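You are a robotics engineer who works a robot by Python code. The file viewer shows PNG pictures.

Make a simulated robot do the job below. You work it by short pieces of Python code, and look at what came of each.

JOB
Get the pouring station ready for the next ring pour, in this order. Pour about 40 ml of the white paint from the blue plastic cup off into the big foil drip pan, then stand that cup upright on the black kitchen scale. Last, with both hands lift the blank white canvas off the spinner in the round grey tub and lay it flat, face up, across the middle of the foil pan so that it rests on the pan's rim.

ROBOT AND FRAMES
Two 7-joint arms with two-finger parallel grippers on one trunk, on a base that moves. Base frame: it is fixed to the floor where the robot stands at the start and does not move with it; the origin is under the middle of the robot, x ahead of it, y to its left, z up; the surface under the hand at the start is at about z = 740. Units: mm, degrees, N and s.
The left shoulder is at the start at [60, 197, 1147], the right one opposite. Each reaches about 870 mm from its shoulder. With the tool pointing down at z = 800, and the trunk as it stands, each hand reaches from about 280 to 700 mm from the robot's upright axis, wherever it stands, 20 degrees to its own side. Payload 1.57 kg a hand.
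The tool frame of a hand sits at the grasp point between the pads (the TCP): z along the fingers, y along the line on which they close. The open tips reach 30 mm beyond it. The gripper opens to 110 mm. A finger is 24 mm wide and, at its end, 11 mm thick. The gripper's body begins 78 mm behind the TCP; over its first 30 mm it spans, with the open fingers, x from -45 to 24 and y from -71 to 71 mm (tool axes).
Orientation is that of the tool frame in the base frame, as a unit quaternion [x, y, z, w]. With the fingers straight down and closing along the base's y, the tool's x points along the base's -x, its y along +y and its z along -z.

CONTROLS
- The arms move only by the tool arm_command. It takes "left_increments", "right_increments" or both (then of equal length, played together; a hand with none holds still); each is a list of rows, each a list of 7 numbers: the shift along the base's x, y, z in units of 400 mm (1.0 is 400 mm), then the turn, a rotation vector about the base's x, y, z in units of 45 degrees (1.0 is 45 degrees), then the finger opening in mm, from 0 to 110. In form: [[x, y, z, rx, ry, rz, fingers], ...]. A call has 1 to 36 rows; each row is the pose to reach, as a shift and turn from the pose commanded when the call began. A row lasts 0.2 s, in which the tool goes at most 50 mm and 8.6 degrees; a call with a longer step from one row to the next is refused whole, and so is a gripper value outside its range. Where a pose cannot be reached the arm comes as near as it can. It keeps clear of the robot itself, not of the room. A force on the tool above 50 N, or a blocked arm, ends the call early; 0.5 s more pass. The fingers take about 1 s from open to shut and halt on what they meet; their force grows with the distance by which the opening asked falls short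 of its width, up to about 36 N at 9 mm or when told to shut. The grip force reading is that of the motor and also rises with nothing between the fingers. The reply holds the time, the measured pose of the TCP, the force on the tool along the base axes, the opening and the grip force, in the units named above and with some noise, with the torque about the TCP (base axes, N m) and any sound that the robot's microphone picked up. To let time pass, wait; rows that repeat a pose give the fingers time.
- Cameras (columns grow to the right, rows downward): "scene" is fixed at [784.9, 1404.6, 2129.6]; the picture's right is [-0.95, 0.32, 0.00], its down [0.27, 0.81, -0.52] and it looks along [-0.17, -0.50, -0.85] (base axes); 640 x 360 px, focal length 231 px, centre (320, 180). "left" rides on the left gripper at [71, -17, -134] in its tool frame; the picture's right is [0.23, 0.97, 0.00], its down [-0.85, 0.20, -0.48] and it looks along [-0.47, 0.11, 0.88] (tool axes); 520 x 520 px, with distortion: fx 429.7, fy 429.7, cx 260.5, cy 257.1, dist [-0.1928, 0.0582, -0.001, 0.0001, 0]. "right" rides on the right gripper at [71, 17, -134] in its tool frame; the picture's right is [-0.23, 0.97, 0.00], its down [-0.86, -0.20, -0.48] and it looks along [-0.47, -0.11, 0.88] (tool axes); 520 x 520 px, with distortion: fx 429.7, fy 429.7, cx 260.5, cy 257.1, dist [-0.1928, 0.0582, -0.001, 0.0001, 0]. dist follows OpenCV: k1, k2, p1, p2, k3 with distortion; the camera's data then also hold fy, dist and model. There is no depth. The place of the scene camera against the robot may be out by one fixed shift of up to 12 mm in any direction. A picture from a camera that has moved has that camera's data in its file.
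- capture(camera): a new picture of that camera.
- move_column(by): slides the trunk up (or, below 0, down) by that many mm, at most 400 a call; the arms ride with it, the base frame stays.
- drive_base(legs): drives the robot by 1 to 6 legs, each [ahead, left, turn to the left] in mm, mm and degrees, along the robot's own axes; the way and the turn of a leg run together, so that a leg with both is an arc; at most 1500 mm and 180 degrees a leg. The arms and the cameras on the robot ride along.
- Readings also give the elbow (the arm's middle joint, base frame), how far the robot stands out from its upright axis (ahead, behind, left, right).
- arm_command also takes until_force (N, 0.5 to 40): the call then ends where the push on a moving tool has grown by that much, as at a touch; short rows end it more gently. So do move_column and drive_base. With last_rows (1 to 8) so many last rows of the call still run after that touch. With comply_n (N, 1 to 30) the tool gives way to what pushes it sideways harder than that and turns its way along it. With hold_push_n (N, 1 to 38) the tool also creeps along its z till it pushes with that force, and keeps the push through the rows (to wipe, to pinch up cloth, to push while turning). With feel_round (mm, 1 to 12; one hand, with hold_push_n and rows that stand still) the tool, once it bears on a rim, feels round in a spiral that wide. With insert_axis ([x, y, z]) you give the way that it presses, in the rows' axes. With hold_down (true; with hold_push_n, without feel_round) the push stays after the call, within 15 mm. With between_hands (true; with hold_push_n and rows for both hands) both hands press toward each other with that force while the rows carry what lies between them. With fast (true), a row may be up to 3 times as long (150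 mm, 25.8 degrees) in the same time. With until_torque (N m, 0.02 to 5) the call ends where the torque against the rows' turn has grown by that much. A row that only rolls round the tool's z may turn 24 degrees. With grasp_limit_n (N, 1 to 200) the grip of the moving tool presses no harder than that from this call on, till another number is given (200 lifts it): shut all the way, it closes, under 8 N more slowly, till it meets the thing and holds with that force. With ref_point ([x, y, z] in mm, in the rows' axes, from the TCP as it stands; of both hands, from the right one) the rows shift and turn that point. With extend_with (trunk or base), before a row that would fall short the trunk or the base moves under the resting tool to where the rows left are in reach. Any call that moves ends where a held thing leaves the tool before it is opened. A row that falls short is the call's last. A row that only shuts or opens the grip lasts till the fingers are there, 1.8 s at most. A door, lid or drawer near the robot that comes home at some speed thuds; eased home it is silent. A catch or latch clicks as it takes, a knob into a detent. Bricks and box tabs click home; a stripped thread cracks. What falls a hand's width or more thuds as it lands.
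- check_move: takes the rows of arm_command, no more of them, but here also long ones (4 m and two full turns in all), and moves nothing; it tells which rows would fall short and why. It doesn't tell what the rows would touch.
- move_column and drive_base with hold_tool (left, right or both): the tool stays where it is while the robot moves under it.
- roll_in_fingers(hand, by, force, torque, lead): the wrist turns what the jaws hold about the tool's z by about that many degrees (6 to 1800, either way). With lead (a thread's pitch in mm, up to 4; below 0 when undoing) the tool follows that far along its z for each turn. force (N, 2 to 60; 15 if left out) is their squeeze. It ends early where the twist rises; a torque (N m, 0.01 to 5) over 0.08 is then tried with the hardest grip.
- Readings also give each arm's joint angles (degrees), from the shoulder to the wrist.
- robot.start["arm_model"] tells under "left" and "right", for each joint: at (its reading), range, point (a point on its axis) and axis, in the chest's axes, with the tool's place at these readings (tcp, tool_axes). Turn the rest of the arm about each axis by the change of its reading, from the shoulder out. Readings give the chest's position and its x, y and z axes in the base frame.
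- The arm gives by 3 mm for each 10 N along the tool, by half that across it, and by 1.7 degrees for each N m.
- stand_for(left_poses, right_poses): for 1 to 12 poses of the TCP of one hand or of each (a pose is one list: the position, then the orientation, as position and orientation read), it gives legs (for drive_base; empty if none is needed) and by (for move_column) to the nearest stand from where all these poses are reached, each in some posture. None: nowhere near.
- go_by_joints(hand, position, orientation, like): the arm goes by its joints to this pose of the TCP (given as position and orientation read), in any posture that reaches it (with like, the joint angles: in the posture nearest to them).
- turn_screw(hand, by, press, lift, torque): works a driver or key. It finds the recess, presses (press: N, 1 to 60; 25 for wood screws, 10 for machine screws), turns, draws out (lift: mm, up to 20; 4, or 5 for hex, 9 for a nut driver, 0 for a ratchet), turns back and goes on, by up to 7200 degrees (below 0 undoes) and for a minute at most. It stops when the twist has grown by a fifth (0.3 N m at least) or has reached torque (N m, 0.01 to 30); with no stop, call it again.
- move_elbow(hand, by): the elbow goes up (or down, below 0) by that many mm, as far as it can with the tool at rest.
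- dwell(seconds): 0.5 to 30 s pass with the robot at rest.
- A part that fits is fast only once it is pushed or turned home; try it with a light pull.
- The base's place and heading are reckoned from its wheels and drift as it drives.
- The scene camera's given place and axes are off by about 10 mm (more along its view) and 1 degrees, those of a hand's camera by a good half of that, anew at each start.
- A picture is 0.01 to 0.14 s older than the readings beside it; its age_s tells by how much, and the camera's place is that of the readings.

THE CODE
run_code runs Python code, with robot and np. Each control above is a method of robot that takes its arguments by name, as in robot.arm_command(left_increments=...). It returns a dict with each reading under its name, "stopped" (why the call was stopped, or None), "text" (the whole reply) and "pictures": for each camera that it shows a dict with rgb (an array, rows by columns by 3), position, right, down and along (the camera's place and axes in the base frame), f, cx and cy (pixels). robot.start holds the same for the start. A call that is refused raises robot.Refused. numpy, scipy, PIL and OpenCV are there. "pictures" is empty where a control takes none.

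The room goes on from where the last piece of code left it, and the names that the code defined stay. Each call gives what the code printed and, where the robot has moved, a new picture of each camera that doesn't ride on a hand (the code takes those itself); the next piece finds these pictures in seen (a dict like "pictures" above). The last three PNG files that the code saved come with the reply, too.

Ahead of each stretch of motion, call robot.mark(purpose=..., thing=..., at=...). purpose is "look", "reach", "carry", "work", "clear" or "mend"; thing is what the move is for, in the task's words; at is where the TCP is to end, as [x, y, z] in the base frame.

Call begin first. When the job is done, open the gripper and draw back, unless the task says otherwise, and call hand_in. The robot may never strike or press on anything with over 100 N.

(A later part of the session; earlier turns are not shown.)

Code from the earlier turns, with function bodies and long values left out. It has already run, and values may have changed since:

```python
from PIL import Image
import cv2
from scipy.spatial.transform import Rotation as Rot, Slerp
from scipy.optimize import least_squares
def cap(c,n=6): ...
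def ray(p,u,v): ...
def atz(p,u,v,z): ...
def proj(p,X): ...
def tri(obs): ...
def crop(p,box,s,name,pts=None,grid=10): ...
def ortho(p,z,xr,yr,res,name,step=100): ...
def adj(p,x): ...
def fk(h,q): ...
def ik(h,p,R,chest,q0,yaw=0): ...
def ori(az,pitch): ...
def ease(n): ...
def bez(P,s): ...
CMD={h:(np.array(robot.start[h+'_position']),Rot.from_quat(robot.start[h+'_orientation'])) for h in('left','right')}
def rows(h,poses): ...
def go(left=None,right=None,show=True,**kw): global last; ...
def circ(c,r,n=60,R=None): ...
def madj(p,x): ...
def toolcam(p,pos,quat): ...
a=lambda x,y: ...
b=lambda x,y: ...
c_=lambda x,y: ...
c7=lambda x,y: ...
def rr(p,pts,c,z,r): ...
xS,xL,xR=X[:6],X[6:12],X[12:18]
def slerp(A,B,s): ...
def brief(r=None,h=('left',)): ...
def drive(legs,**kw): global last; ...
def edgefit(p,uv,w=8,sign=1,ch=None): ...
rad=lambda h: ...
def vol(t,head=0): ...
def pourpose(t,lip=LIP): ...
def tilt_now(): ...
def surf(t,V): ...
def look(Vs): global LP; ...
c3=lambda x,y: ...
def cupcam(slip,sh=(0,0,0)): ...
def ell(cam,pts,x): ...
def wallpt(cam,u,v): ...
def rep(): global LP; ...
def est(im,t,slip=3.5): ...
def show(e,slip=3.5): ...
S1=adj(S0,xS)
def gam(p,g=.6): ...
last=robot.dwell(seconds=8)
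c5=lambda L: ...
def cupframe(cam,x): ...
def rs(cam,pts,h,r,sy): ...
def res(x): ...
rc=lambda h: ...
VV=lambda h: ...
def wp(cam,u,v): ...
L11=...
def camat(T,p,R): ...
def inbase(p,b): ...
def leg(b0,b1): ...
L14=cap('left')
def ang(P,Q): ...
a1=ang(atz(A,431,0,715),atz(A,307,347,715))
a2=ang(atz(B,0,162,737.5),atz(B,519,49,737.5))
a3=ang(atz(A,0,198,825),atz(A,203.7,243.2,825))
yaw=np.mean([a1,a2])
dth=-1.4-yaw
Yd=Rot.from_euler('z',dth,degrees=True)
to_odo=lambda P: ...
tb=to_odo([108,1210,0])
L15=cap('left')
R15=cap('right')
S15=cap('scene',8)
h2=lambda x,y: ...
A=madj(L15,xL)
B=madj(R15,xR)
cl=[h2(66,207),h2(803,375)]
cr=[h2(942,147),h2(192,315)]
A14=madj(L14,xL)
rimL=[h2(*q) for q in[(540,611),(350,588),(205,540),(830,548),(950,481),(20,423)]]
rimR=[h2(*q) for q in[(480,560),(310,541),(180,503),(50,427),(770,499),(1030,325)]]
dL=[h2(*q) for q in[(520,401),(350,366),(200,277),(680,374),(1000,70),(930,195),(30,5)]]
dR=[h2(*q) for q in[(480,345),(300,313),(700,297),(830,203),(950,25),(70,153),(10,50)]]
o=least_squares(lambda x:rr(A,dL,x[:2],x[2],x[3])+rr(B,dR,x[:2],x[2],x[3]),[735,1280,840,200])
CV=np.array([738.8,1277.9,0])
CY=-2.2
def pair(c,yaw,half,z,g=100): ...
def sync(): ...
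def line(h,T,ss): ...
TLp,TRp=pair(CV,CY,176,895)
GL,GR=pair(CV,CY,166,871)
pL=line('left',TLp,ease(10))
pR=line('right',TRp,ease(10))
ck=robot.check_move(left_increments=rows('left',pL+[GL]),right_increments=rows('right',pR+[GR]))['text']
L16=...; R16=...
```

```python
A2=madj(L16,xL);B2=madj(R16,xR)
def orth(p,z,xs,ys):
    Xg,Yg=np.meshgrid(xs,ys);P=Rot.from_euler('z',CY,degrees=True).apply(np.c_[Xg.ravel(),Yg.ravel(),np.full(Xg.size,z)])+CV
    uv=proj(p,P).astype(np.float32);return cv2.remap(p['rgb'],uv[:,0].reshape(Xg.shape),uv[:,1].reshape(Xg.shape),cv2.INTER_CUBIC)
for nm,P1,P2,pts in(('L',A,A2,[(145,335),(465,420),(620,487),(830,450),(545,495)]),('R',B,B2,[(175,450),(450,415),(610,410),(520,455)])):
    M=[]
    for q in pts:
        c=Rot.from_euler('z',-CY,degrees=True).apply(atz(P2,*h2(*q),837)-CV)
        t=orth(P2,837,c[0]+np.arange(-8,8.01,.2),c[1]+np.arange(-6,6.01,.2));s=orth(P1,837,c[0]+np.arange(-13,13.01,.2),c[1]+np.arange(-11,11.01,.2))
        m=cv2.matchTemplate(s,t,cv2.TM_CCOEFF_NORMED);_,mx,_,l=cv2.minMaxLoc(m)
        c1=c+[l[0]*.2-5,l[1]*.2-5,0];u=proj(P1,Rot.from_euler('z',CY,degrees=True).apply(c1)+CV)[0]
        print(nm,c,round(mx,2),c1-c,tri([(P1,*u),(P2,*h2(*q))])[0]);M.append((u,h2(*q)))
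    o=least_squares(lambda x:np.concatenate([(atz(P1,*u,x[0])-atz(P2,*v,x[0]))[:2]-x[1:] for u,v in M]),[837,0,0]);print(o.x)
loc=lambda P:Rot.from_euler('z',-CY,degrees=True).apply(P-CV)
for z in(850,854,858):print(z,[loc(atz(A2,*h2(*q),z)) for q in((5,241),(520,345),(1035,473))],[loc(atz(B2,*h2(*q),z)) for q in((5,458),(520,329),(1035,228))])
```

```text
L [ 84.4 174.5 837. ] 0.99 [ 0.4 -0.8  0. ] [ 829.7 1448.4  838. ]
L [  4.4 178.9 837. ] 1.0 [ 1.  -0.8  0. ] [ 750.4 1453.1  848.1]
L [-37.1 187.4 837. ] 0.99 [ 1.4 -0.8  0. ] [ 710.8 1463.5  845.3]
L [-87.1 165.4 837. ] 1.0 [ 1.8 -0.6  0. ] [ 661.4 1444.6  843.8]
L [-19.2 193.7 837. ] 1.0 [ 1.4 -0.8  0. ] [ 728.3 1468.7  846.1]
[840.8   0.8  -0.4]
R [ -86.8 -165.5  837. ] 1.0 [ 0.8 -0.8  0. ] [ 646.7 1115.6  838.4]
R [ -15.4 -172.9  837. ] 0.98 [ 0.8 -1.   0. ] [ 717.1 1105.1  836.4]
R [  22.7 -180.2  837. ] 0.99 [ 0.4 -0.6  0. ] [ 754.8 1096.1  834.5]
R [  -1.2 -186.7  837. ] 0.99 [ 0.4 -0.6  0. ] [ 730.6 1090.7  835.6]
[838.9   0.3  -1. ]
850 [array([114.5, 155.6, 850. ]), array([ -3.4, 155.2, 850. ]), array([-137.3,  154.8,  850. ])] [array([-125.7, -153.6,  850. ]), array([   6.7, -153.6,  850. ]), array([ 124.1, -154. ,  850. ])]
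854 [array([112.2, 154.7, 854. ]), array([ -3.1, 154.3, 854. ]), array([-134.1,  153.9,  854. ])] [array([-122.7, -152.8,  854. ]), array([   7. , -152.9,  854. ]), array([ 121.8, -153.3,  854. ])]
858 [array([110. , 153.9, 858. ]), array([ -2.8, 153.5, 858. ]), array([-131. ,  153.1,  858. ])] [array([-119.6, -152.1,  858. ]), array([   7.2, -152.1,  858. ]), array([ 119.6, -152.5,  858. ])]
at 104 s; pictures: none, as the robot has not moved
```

```python
CV=CV+[0,.7,0]
sync();pl,pr=CMD['left'][0],CMD['right'][0]
GL,GR=pair(CV,CY,169,872.5)
mk=lambda h,G_:[(np.r_[CMD[h][0][:2]+(G_[0]-CMD[h][0])[:2]*s**2,CMD[h][0][2]+(G_[0]-CMD[h][0])[2]*s],slerp(CMD[h][1],G_[1],s),100) for s in ease(6)]
go(left=mk('left',GL),right=mk('right',GR),until_force=4,show=False);brief(h=('left','right'))
if not last['stopped']:
    mid=(CMD['left'][0]-CMD['right'][0])/2
    z7=[[0,0,0,0,0,0,100]]*4
    last=robot.arm_command(left_increments=z7,right_increments=z7,between_hands=True,hold_push_n=14,ref_point=(mid+[0,0,-25]).tolist())
    brief(h=('left','right'))
rd17=last
L17=cap('left');R17=cap('right')
crop(L17,(0,0,520,520),2,'b.png',grid=50);crop(R17,(0,0,520,520),2,'c.png',grid=50)
```

```text
t 106.5 stopped None base [111.9, 1191.0, -2.0] chest [118.4, 1190.3, 1145.0]
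left ('position', [746.1, 1446.6, 874.2]) ('orientation', [-0.692, 0.72, -0.029, -0.028]) ('force', [-0.1, 0.6, 0.2]) ('mean force', None) ('wrist_torque', [-0.01, 0.0, 0.0]) ('opening', 100.5) ('finger_force', 0.1) ('joint angles', [39.1, 81.1, 69.4, 62.3, 112.4, -74.6, -72.1])
right ('position', [732.5, 1109.1, 873.3]) ('orientation', [0.722, 0.691, 0.033, -0.031]) ('force', [-0.9, 0.4, 0.6]) ('mean force', None) ('wrist_torque', [0.03, 0.07, 0.05]) ('opening', 100.1) ('finger_force', 0.0) ('joint angles', [-16.0, 62.6, -8.6, 61.3, 15.4, 56.0, 94.1])
["left joints allow a turn about the tool's z of: [100.0, -260.0]", "right joints allow a turn about the tool's z of: [80.0, -300.0]"]
t 107.7 stopped None base [111.9, 1191.0, -2.0] chest [118.3, 1190.3, 1144.9]
left ('position', [744.0, 1445.0, 875.0]) ('orientation', [-0.693, 0.72, -0.021, -0.025]) ('force', [0.2, 12.1, 0.1]) ('mean force', [0.33, 8.97, 0.3]) ('wrist_torque', [0.34, -0.04, -0.14]) ('opening', 100.5) ('finger_force', 0.1) ('joint angles', [38.3, 80.9, 69.0, 62.3, 111.9, -74.9, -71.2])
right ('position', [732.1, 1113.1, 872.4]) ('orientation', [0.72, 0.694, 0.024, -0.023]) ('force', [-1.0, -14.1, 3.1]) ('mean force', [-0.46, -10.78, 3.46]) ('wrist_torque', [-0.43, -0.01, 0.15]) ('opening', 100.1) ('finger_force', 0.0) ('joint angles', [-17.2, 63.0, -9.3, 60.6, 14.5, 56.5, 95.3])
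["left joints allow a turn about the tool's z of: [100.0, -260.0]", "right joints allow a turn about the tool's z of: [80.0, -300.0]"]
at 108 s; pictures: scene, b.png, c.png
```

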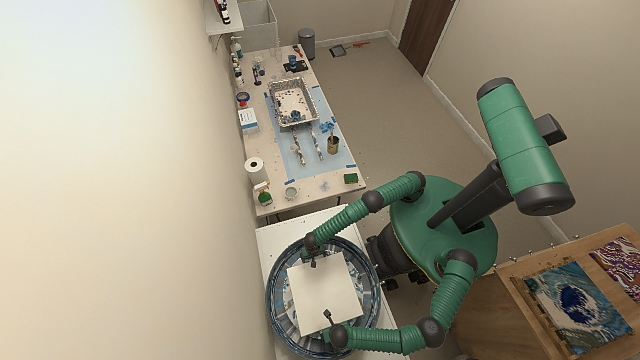

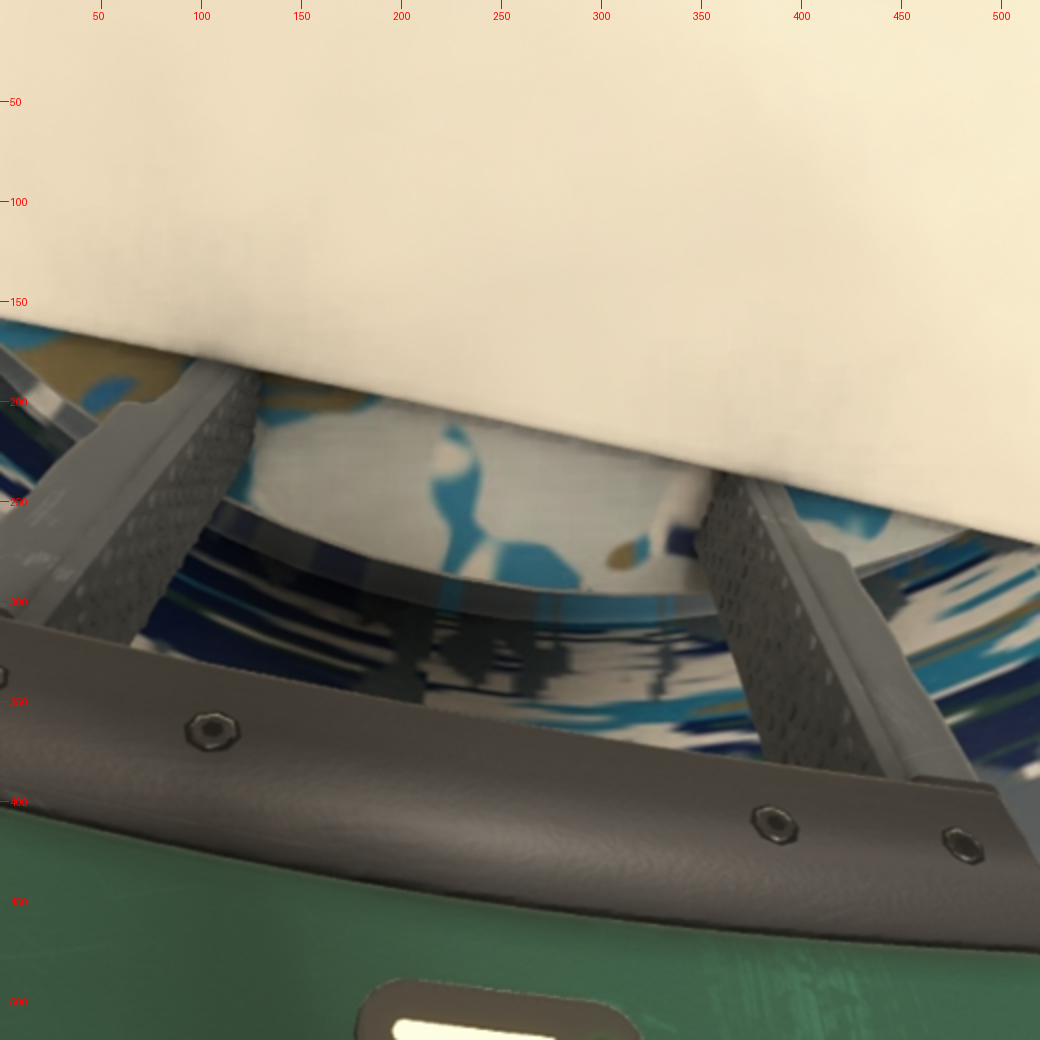

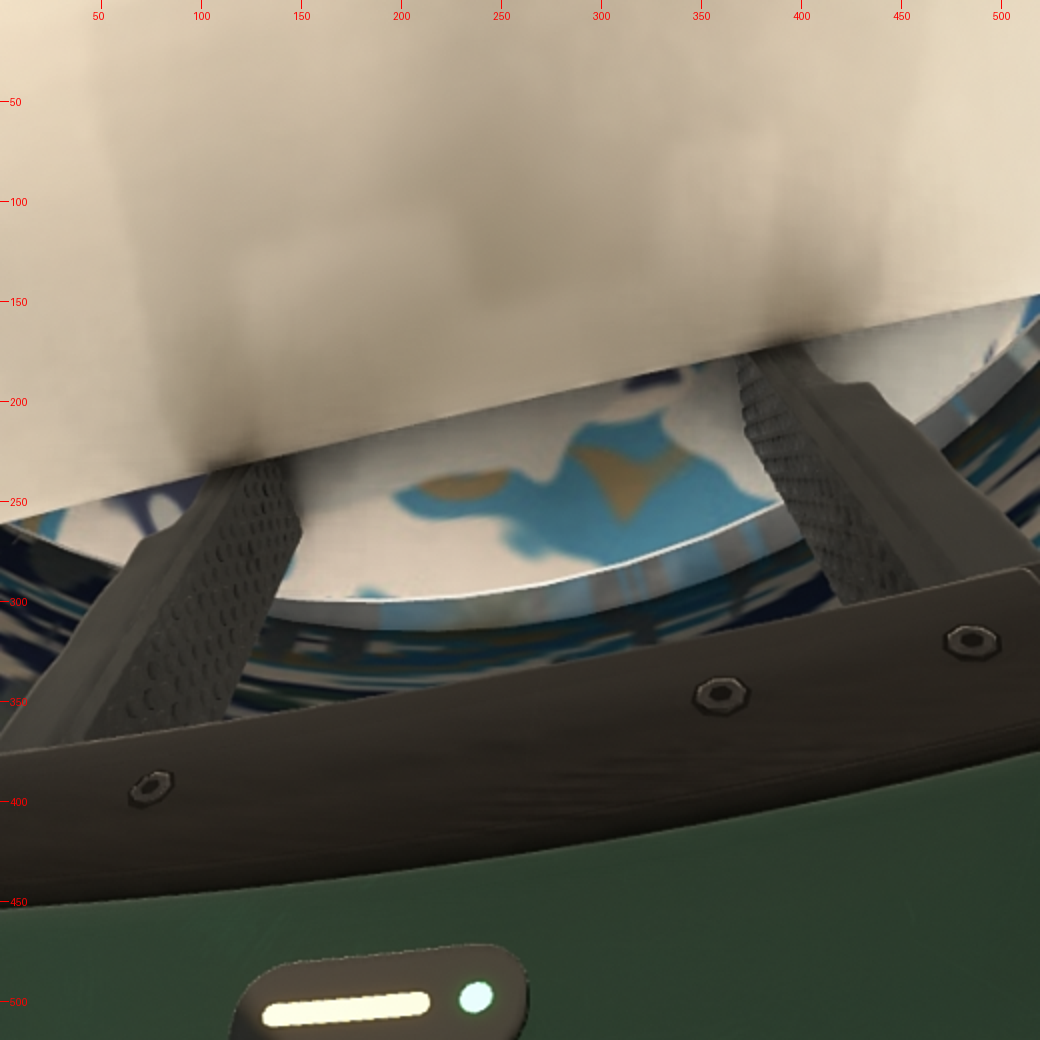

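```python
def edge_v(p):
    g=cv2.GaussianBlur(p['rgb'][...,0].astype(np.float32),(0,0),1);return [int(130+np.diff(g[130:290,u]).argmin()) for u in(15,60,170,260,340,450,505)]
robot.mark(purpose='carry',thing='blank white canvas',at=[508,-281,866])
last=robot.move_column(by=20);brief(h=('left','right'))
Lq=cap('left',2);Rq_=cap('right',2)
print(edge_v(L17),edge_v(Lq),edge_v(R17),edge_v(Rq_))
d=max(np.median(np.abs(np.array(edge_v(L17))-edge_v(Lq))),np.median(np.abs(np.array(edge_v(R17))-edge_v(Rq_))))
if d<=2 and not last['stopped'] and last['left_force'][1]>9:
    last=robot.move_column(by=110);brief(h=('left','right'))
rd18=last
L18=cap('left');R18=cap('right');S18=cap('scene',10)
crop(L18,(0,0,520,520),2,'b.png',grid=50);crop(R18,(0,0,520,520),2,'c.png',grid=50);crop(S18,(250,195,420,360),6,'a.png')
```

```text
t 108.7 stopped None base [111.9, 1191.0, -2.0] chest [118.5, 1191.0, 1166.3]
left ('position', [746.2, 1437.4, 892.4]) ('orientation', [-0.693, 0.72, -0.027, -0.032]) ('force', [0.1, 0.2, 0.1]) ('mean force', None) ('wrist_torque', [-0.03, 0.0, 0.04]) ('opening', 100.5) ('finger_force', 0.0) ('joint angles', [38.1, 81.1, 69.0, 62.3, 112.7, -74.6, -71.1])
right ('position', [733.0, 1120.4, 891.3]) ('orientation', [0.72, 0.692, 0.032, -0.03]) ('force', [-0.2, -0.8, 0.2]) ('mean force', None) ('wrist_torque', [0.0, -0.02, 0.03]) ('opening', 100.1) ('finger_force', 0.1) ('joint angles', [-17.0, 63.2, -8.5, 60.5, 15.0, 56.1, 95.2])
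[161, 170, 192, 211, 229, 254, 268] [175, 184, 206, 224, 241, 266, 277] [257, 246, 220, 199, 273, 207, 253] [254, 273, 214, 194, 270, 206, 143]
at 109 s; pictures: scene, b.png, c.png, a.png
```

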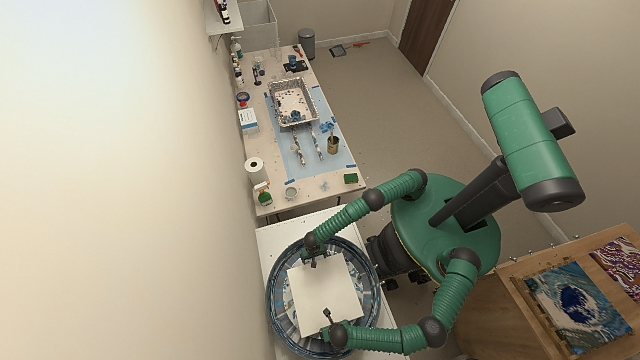

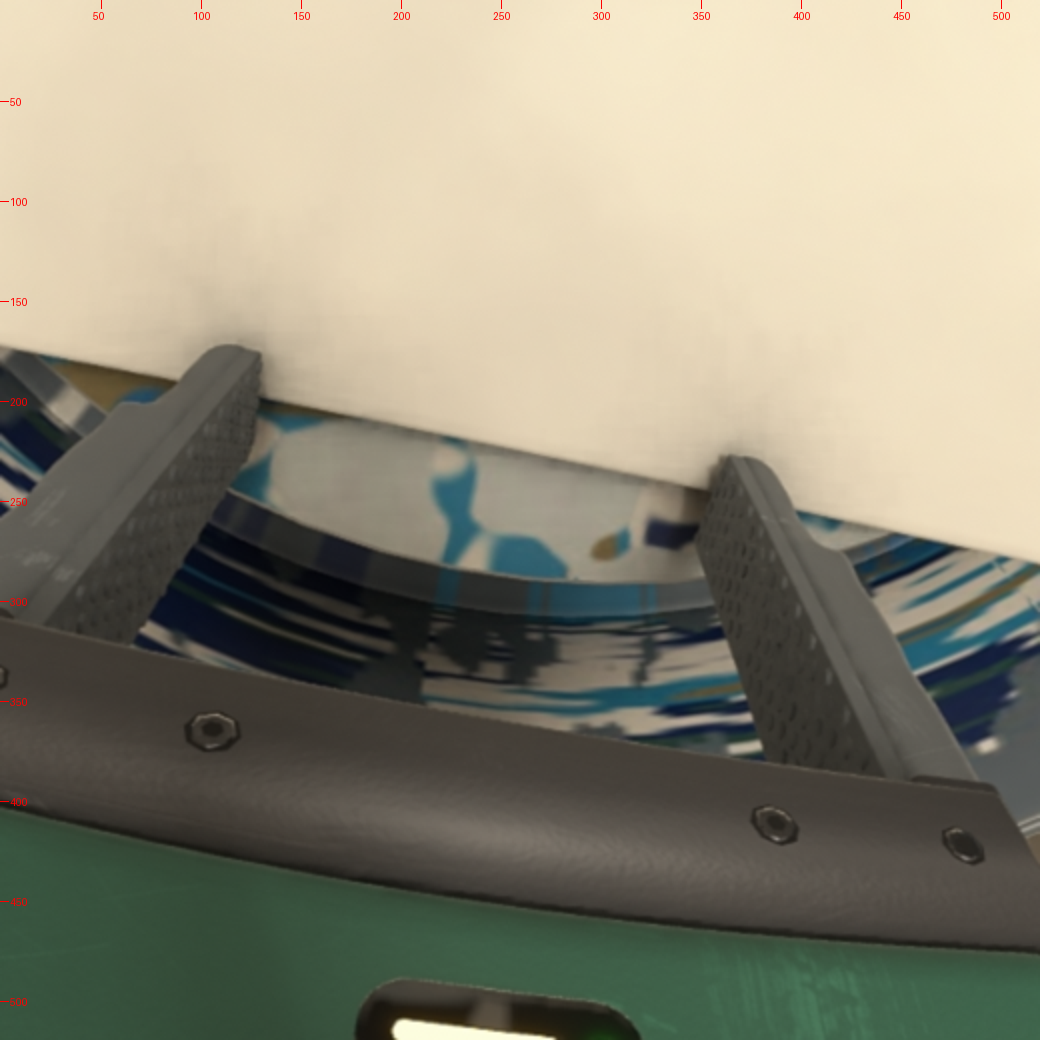

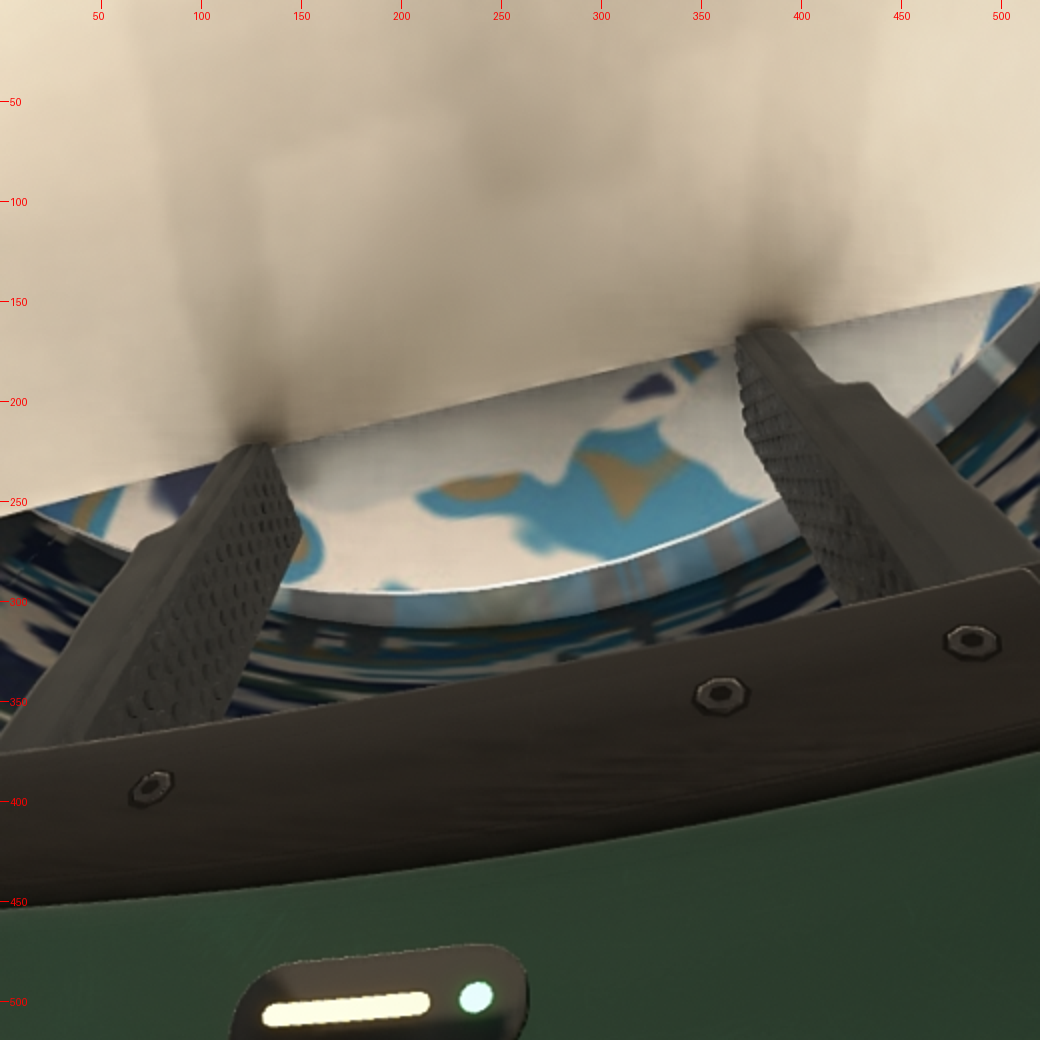

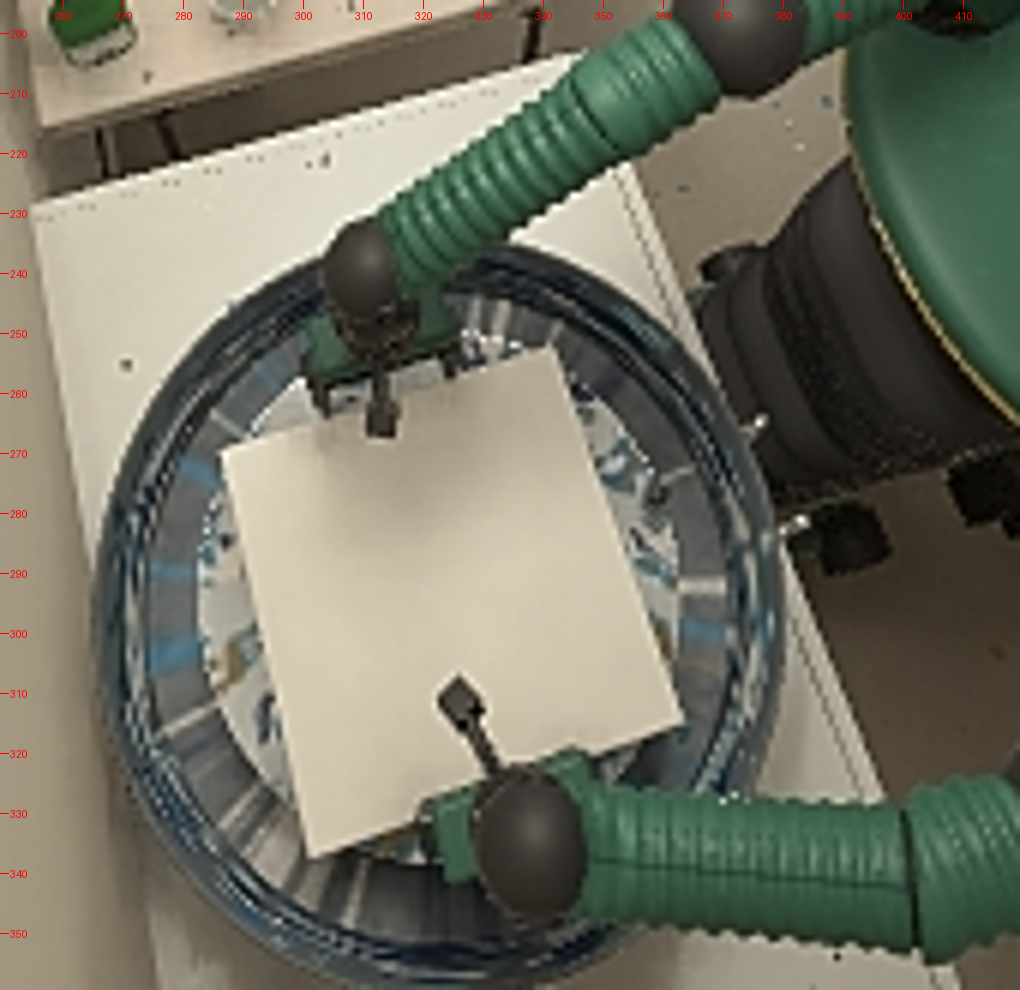

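```python
A2=madj(L18,xL);B2=madj(R18,xR)
eL=[loc(atz(A2,*h2(*q),856)) for q in((5,346),(520,450),(1035,561))];eR=[loc(atz(B2,*h2(*q),856)) for q in((5,517),(520,389),(1030,283))];print(eL,eR)
CV2=CV+Rot.from_euler('z',CY,degrees=True).apply([0,(eL[1][1]+eR[1][1])/2,0]);print(CV2)
sync()
GL,GR=pair(CV2,CY,169.5,872)
robot.mark(purpose='mend',thing='blank white canvas',at=GR[0].tolist())
OL,OR=pair(CV2,CY,178,895)
mk=lambda h,O,G_:[(bez([CMD[h][0],O[0],O[0],G_[0]],s),slerp(CMD[h][1],G_[1],s),100) for s in ease(8)]
go(left=mk('left',OL,GL),right=mk('right',OR,GR),until_force=4,show=False);brief(h=('left','right'))
def both(ds,N,yaws=None,**kw):
    global last
    mid=(np.array(last['left_position'])-last['right_position'])/2
    rw=[[*(np.array(d)/400).tolist(),0,0,(0 if yaws is None else yaws[i]/45),100] for i,d in enumerate(ds)]
    last=robot.arm_command(left_increments=rw,right_increments=rw,between_hands=True,hold_push_n=N,ref_point=(mid+[0,0,-25]).tolist(),**kw)
    brief(h=('left','right'))
if max(last['left_position'][2],last['right_position'][2])<875:
    both([[0,0,0]]*6,24);La=cap('left',3);Ra=cap('right',3)
    both([[0,0,1],[0,0,2],[0,0,3],[0,0,4],[0,0,4],[0,0,4]],24)
Lb=cap('left',3);Rb=cap('right',3)
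Image.fromarray(np.concatenate([np.concatenate([p['rgb'][130:330] for p in q],1) for q in((L17,R17),(La,Ra),(Lb,Rb))],0)).resize((1664,960),Image.BICUBIC).save('a.png')
```

```text
[array([110.5, 159.1, 856. ]), array([ -6. , 158.5, 856. ]), array([-140.8,  157.4,  856. ])] [array([-126.3, -149.1,  856. ]), array([   4.4, -148.5,  856. ]), array([ 117.8, -148.6,  856. ])]
[ 739.  1283.6    0. ]
t 111.1 stopped None base [111.9, 1191.0, -2.0] chest [118.4, 1191.3, 1167.1]
left ('position', [743.8, 1453.9, 872.6]) ('orientation', [-0.692, 0.721, -0.03, -0.03]) ('force', [-1.0, 0.2, 1.7]) ('mean force', None) ('wrist_torque', [0.04, 0.09, -0.04]) ('opening', 100.6) ('finger_force', 0.0) ('joint angles', [39.1, 83.2, 68.1, 61.2, 111.8, -72.9, -73.2])
right ('position', [733.5, 1112.9, 873.6]) ('orientation', [0.72, 0.692, 0.033, -0.03]) ('force', [0.1, 0.0, 0.1]) ('mean force', None) ('wrist_torque', [-0.02, -0.04, -0.01]) ('opening', 100.1) ('finger_force', 0.2) ('joint angles', [-16.3, 64.9, -8.2, 60.7, 15.3, 54.2, 94.3])
["left joints allow a turn about the tool's z of: [100.0, -260.0]", "right joints allow a turn about the tool's z of: [80.0, -300.0]"]
t 112.5 stopped None base [111.9, 1191.0, -2.0] chest [118.4, 1191.6, 1167.0]
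left ('position', [745.4, 1448.6, 871.5]) ('orientation', [-0.694, 0.72, -0.019, -0.019]) ('force', [1.0, 25.3, 0.0]) ('mean force', [0.53, 16.17, 1.28]) ('wrist_torque', [0.74, 0.01, -0.21]) ('opening', 100.5) ('finger_force', 0.1) ('joint angles', [38.2, 82.5, 67.3, 62.3, 110.6, -72.7, -70.9])
right ('position', [731.8, 1118.6, 873.5]) ('orientation', [0.72, 0.694, 0.019, -0.018]) ('force', [-1.3, -24.3, 0.3]) ('mean force', [-0.9, -15.11, 0.42]) ('wrist_torque', [-0.7, 0.02, 0.22]) ('opening', 100.1) ('finger_force', 0.2) ('joint angles', [-17.9, 65.8, -9.3, 59.1, 14.1, 55.3, 96.2])
["left joints allow a turn about the tool's z of: [100.0, -260.0]", "right joints allow a turn about the tool's z of: [80.0, -300.0]"]
t 113.8 stopped None base [111.9, 1191.0, -2.0] chest [118.9, 1191.4, 1167.0]
left ('position', [744.5, 1449.3, 875.9]) ('orientation', [-0.693, 0.72, -0.019, -0.018]) ('force', [1.1, 23.5, -0.7]) ('mean force', [0.52, 23.82, -0.93]) ('wrist_torque', [0.71, -0.02, -0.13]) ('opening', 100.5) ('finger_force', 0.0) ('joint angles', [38.5, 82.1, 67.4, 62.9, 110.6, -72.7, -70.6])
right ('position', [733.2, 1117.3, 875.6]) ('orientation', [0.719, 0.694, 0.019, -0.018]) ('force', [-1.0, -23.9, -0.1]) ('mean force', [-1.34, -24.38, -0.37]) ('wrist_torque', [-0.7, 0.0, 0.21]) ('opening', 100.1) ('finger_force', 0.2) ('joint angles', [-18.0, 65.3, -9.5, 59.2, 14.0, 55.5, 96.3])
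["left joints allow a turn about the tool's z of: [100.0, -260.0]", "right joints allow a turn about the tool's z of: [80.0, -300.0]"]
at 114 s; pictures: scene, a.png
```

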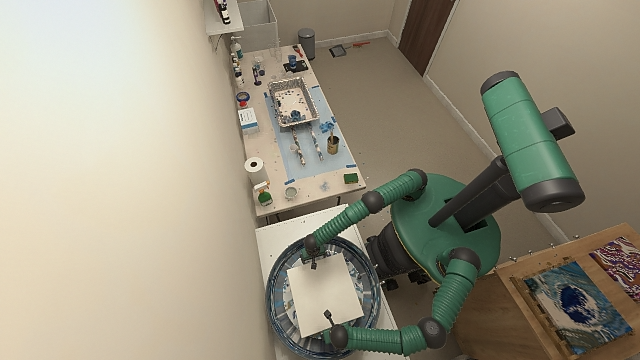

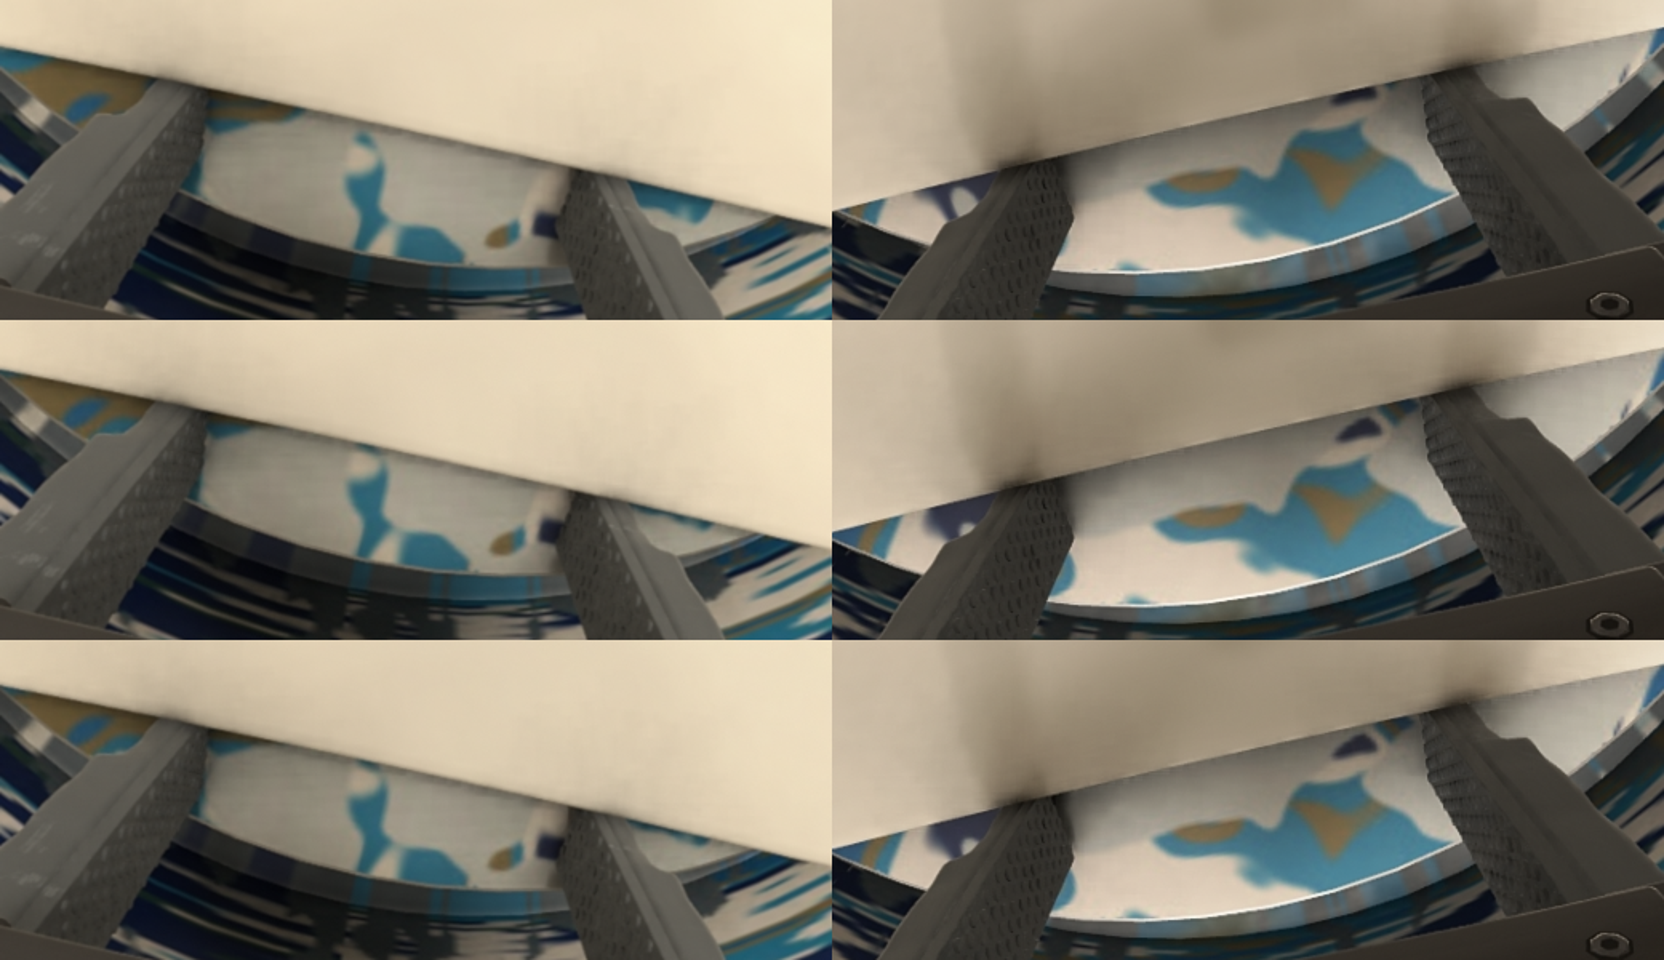

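```python
def edge_sub(p,side):
    g=cv2.GaussianBlur(p['rgb'].astype(np.float32),(0,0),.8)[...,0];out=[]
    for u0 in (12,75,160,260,325,440,500):
        vs=[]
        for u in range(u0-8,u0+9):
            v0=int(np.interp(u,[0,260,520],[159,211,272]) if side=='L' else np.interp(u,[0,260,520],[261,199,147]))
            d=np.gradient(g[v0-9:v0+10,u]);i=int(np.clip(d.argmin(),1,len(d)-2));vs.append(v0-9+i+.5*(d[i-1]-d[i+1])/(d[i-1]-2*d[i]+d[i+1]+1e-9)-(u-u0)*(.217 if side=='L' else -.22))
        out.append(np.median(vs))
    return np.array(out)
last=robot.dwell(seconds=1.5);brief(h=('left','right'))
Lc=cap('left',4);Rc=cap('right',4)
for p in(L17,La,Lb,Lc):print('L',edge_sub(p,'L'),p['position'])
for p in(R17,Ra,Rb,Rc):print('R',edge_sub(p,'R'),p['position'])
def shift(p,q,box):
    t=cv2.resize(p['rgb'][box[1]:box[3],box[0]:box[2]],None,fx=8,fy=8,interpolation=cv2.INTER_CUBIC);s=cv2.resize(q['rgb'][box[1]-10:box[3]+10,box[0]-10:box[2]+10],None,fx=8,fy=8,interpolation=cv2.INTER_CUBIC)
    return np.array(cv2.minMaxLoc(cv2.matchTemplate(s,t,cv2.TM_CCOEFF_NORMED))[3])/8-10
print(shift(La,Lb,(205,215,255,255)),shift(La,Lc,(205,215,255,255)),shift(Ra,Rb,(275,205,345,250)),shift(Ra,Rc,(275,205,345,250)))
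crop(gam(Lc),(20,150,180,310),6,'a.png');crop(gam(L16),(320,200,500,400),5,'b.png');crop(gam(L11),(0,150,180,330),5,'c.png')
```

```text
t 115.3 stopped None base [111.9, 1191.0, -2.0] chest [118.9, 1191.4, 1167.0]
left ('position', [744.7, 1450.2, 876.9]) ('orientation', [-0.693, 0.72, -0.019, -0.018]) ('force', [1.5, 23.8, -1.2]) ('mean force', [0.95, 24.57, -0.38]) ('wrist_torque', [0.69, -0.01, -0.15]) ('opening', 100.5) ('finger_force', 0.0) ('joint angles', [38.4, 82.0, 67.5, 62.7, 110.7, -72.8, -70.7])
right ('position', [733.3, 1117.3, 875.6]) ('orientation', [0.719, 0.694, 0.019, -0.018]) ('force', [-0.1, -25.0, -0.1]) ('mean force', [-1.31, -23.74, -0.58]) ('wrist_torque', [-0.68, 0.0, 0.23]) ('opening', 100.1) ('finger_force', 0.0) ('joint angles', [-18.0, 65.3, -9.4, 59.2, 14.0, 55.5, 96.3])
L [160.8 173.1 190.7 211.7 225.9 252.8 267.2] [ 758.5 1381.6 1012.1]
L [162.5 175.  192.4 213.5 227.9 254.3 268.7] [ 757.8 1385.9 1010.2]
L [160.2 172.5 190.  211.1 225.4 252.3 266.6] [ 758.6 1386.4 1013.2]
L [159.5 171.9 189.4 210.5 224.7 251.6 266. ] [ 758.8 1385.5 1014.1]
R [258.5 242.8 222.6 199.8 185.9 161.8 150.1] [ 751.4 1173.3 1009.5]
R [259.1 243.4 223.  200.3 186.  162.2 150.4] [ 751.7 1180.7 1009.6]
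R [257.2 241.3 220.8 198.1 183.8 159.9 148.2] [ 753.4 1179.8 1013.4]
R [257.2 241.3 220.9 198.1 183.8 159.9 148.2] [ 753.4 1179.7 1013.4]
[ 0.  -2.4] [ 1.1 -2.8] [-2.  -2.5] [-2.  -2.5]
at 115 s; pictures: scene, a.png, b.png, c.png
```

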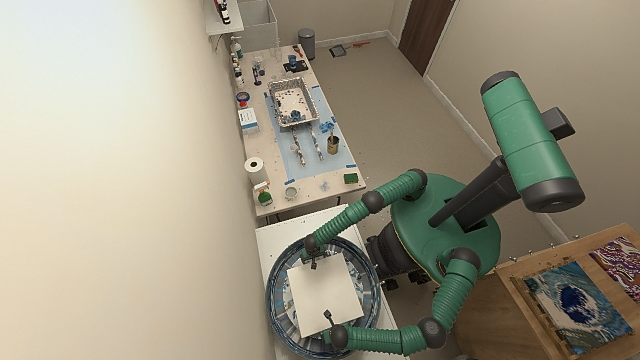

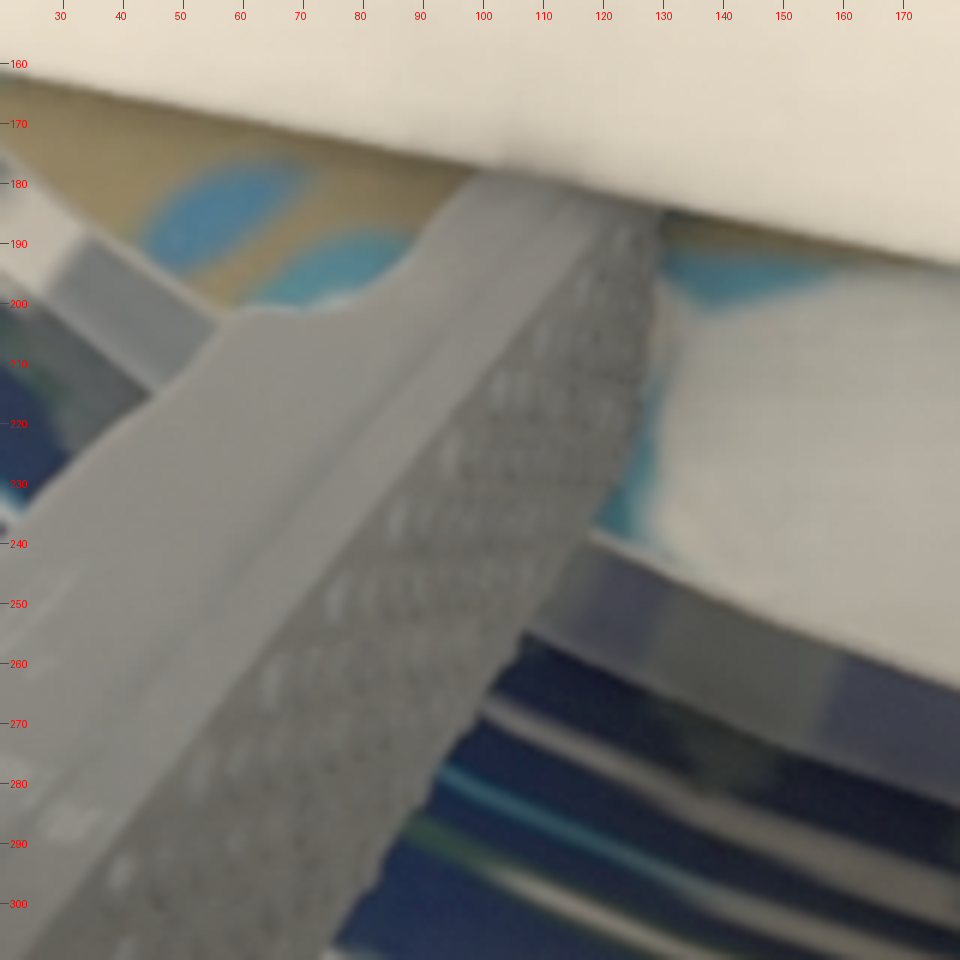

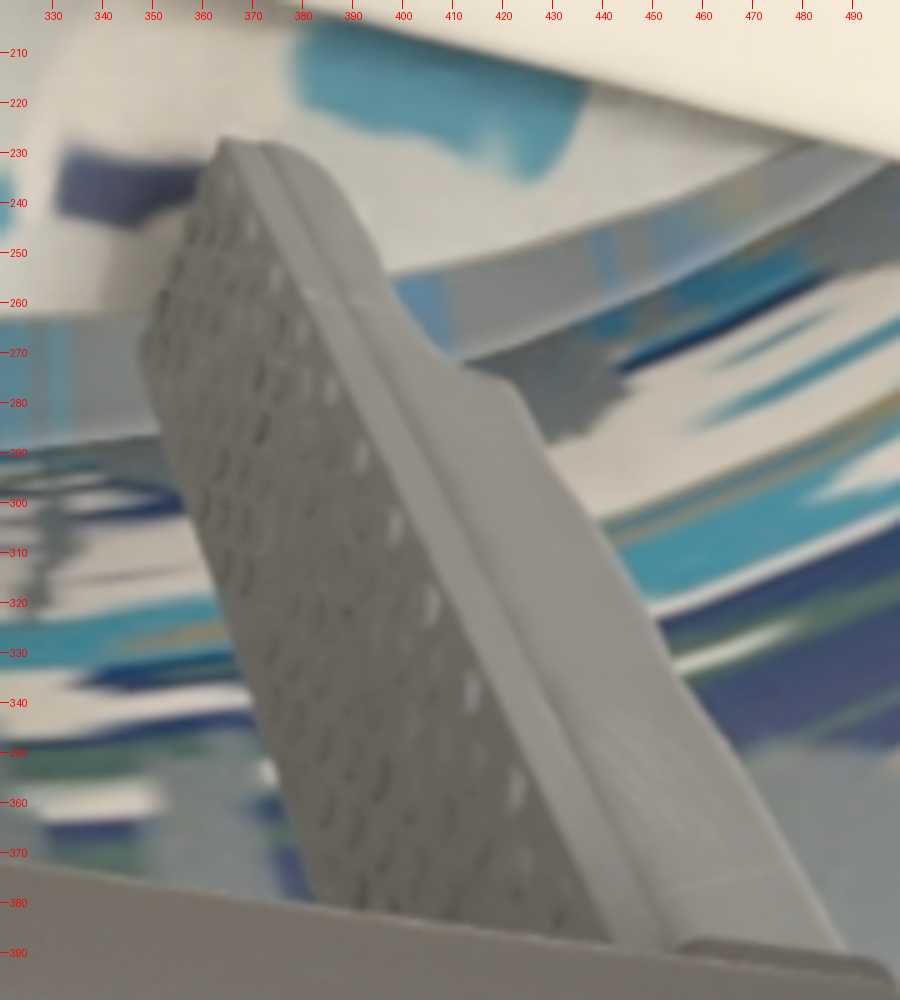

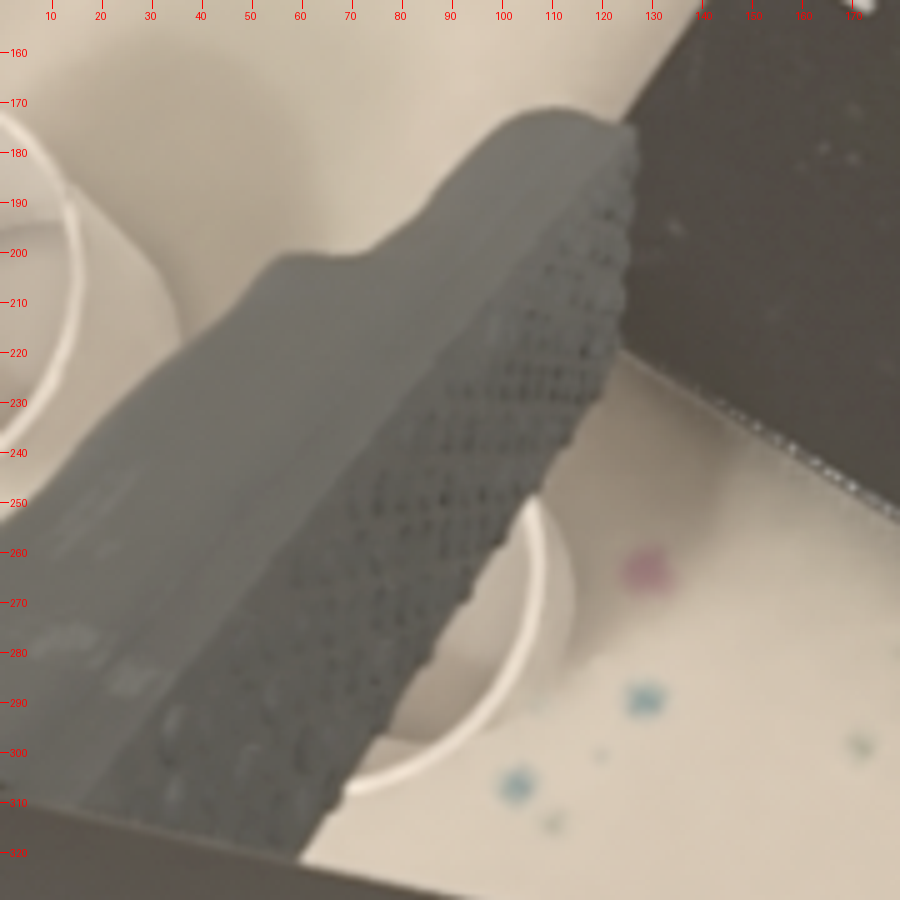

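```python
TH=10.5
def pair2(c,yaw,half,z,g=110):
    Y=Rot.from_euler('z',yaw,degrees=True);c=np.array([c[0],c[1],0.])
    return (c+Y.apply([0,half,z]),Y*Rot.from_euler('x',-TH,degrees=True)*ori(0,90),g),(c+Y.apply([0,-half,z]),Y*Rot.from_euler('x',TH,degrees=True)*ori(180,90),g)
a_,b_=pair(CV2,CY,153,876);CMD['left']=a_[:2];CMD['right']=b_[:2]
pL=[];pR=[]
for hf,z in((160,876),(168,876),(174,880),(175,892),(173,903)):
    a_,b_=pair(CV2,CY,hf,z);pL.append(a_);pR.append(b_)
HL,HR=pair2(CV2,CY,114,908)
for s in ease(17)[1:]:
    up=np.array([0,0,9*np.sin(np.pi*s**.5)])
    pL.append((a_[0]+(HL[0]-a_[0])*s+up,slerp(a_[1],HL[1],s),110));pR.append((b_[0]+(HR[0]-b_[0])*s+up,slerp(b_[1],HR[1],s),110))
GL,GR=pair2(CV2,CY,104.4,884)
robot.mark(purpose='mend',thing='blank white canvas',at=GR[0].tolist())
Q1,Q2=pair2(CV2,CY,88,884)
ck=robot.check_move(left_increments=rows('left',pL+[GL,Q1]),right_increments=rows('right',pR+[GR,Q2]))['text'];print(ck)
if 'every row' in ck:
    go(left=pL,right=pR,show=False);brief(h=('left','right'));print(HL[0],HL[1].as_quat().round(3).tolist(),HR[0],HR[1].as_quat().round(3).tolist())
    L19=cap('left');R19=cap('right');S19=cap('scene',10)
    crop(L19,(0,0,520,520),2,'b.png',grid=50);crop(R19,(0,0,520,520),2,'c.png',grid=50);crop(S19,(250,195,420,360),6,'a.png')
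```

```text
every row is in reach
t 120.1 stopped None base [111.9, 1191.0, -2.0] chest [118.7, 1191.0, 1167.0]
left ('position', [743.2, 1399.5, 909.8]) ('orientation', [0.996, -0.02, -0.005, 0.089]) ('force', [-0.8, 0.6, -0.5]) ('mean force', None) ('wrist_torque', [-0.03, 0.04, -0.01]) ('opening', 109.5) ('finger_force', 0.1) ('joint angles', [35.8, 75.9, 62.8, 64.0, 125.8, -69.8, 17.4])
right ('position', [735.1, 1169.6, 909.3]) ('orientation', [0.019, 0.996, 0.09, -0.001]) ('force', [0.0, 0.5, -0.1]) ('mean force', None) ('wrist_torque', [0.02, -0.01, -0.01]) ('opening', 110.0) ('finger_force', 0.1) ('joint angles', [-9.7, 63.7, 11.8, 57.0, -0.6, 57.2, 15.4])
["left joints allow a turn about the tool's z of: [190.0, -170.0]", "right joints allow a turn about the tool's z of: [170.0, -210.0]"]
[ 743.4 1397.5  908. ] [0.996, -0.019, -0.002, 0.091] [ 734.6 1169.7  908. ] [0.019, 0.996, 0.091, 0.002]
at 120 s; pictures: scene, b.png, c.png, a.png
```

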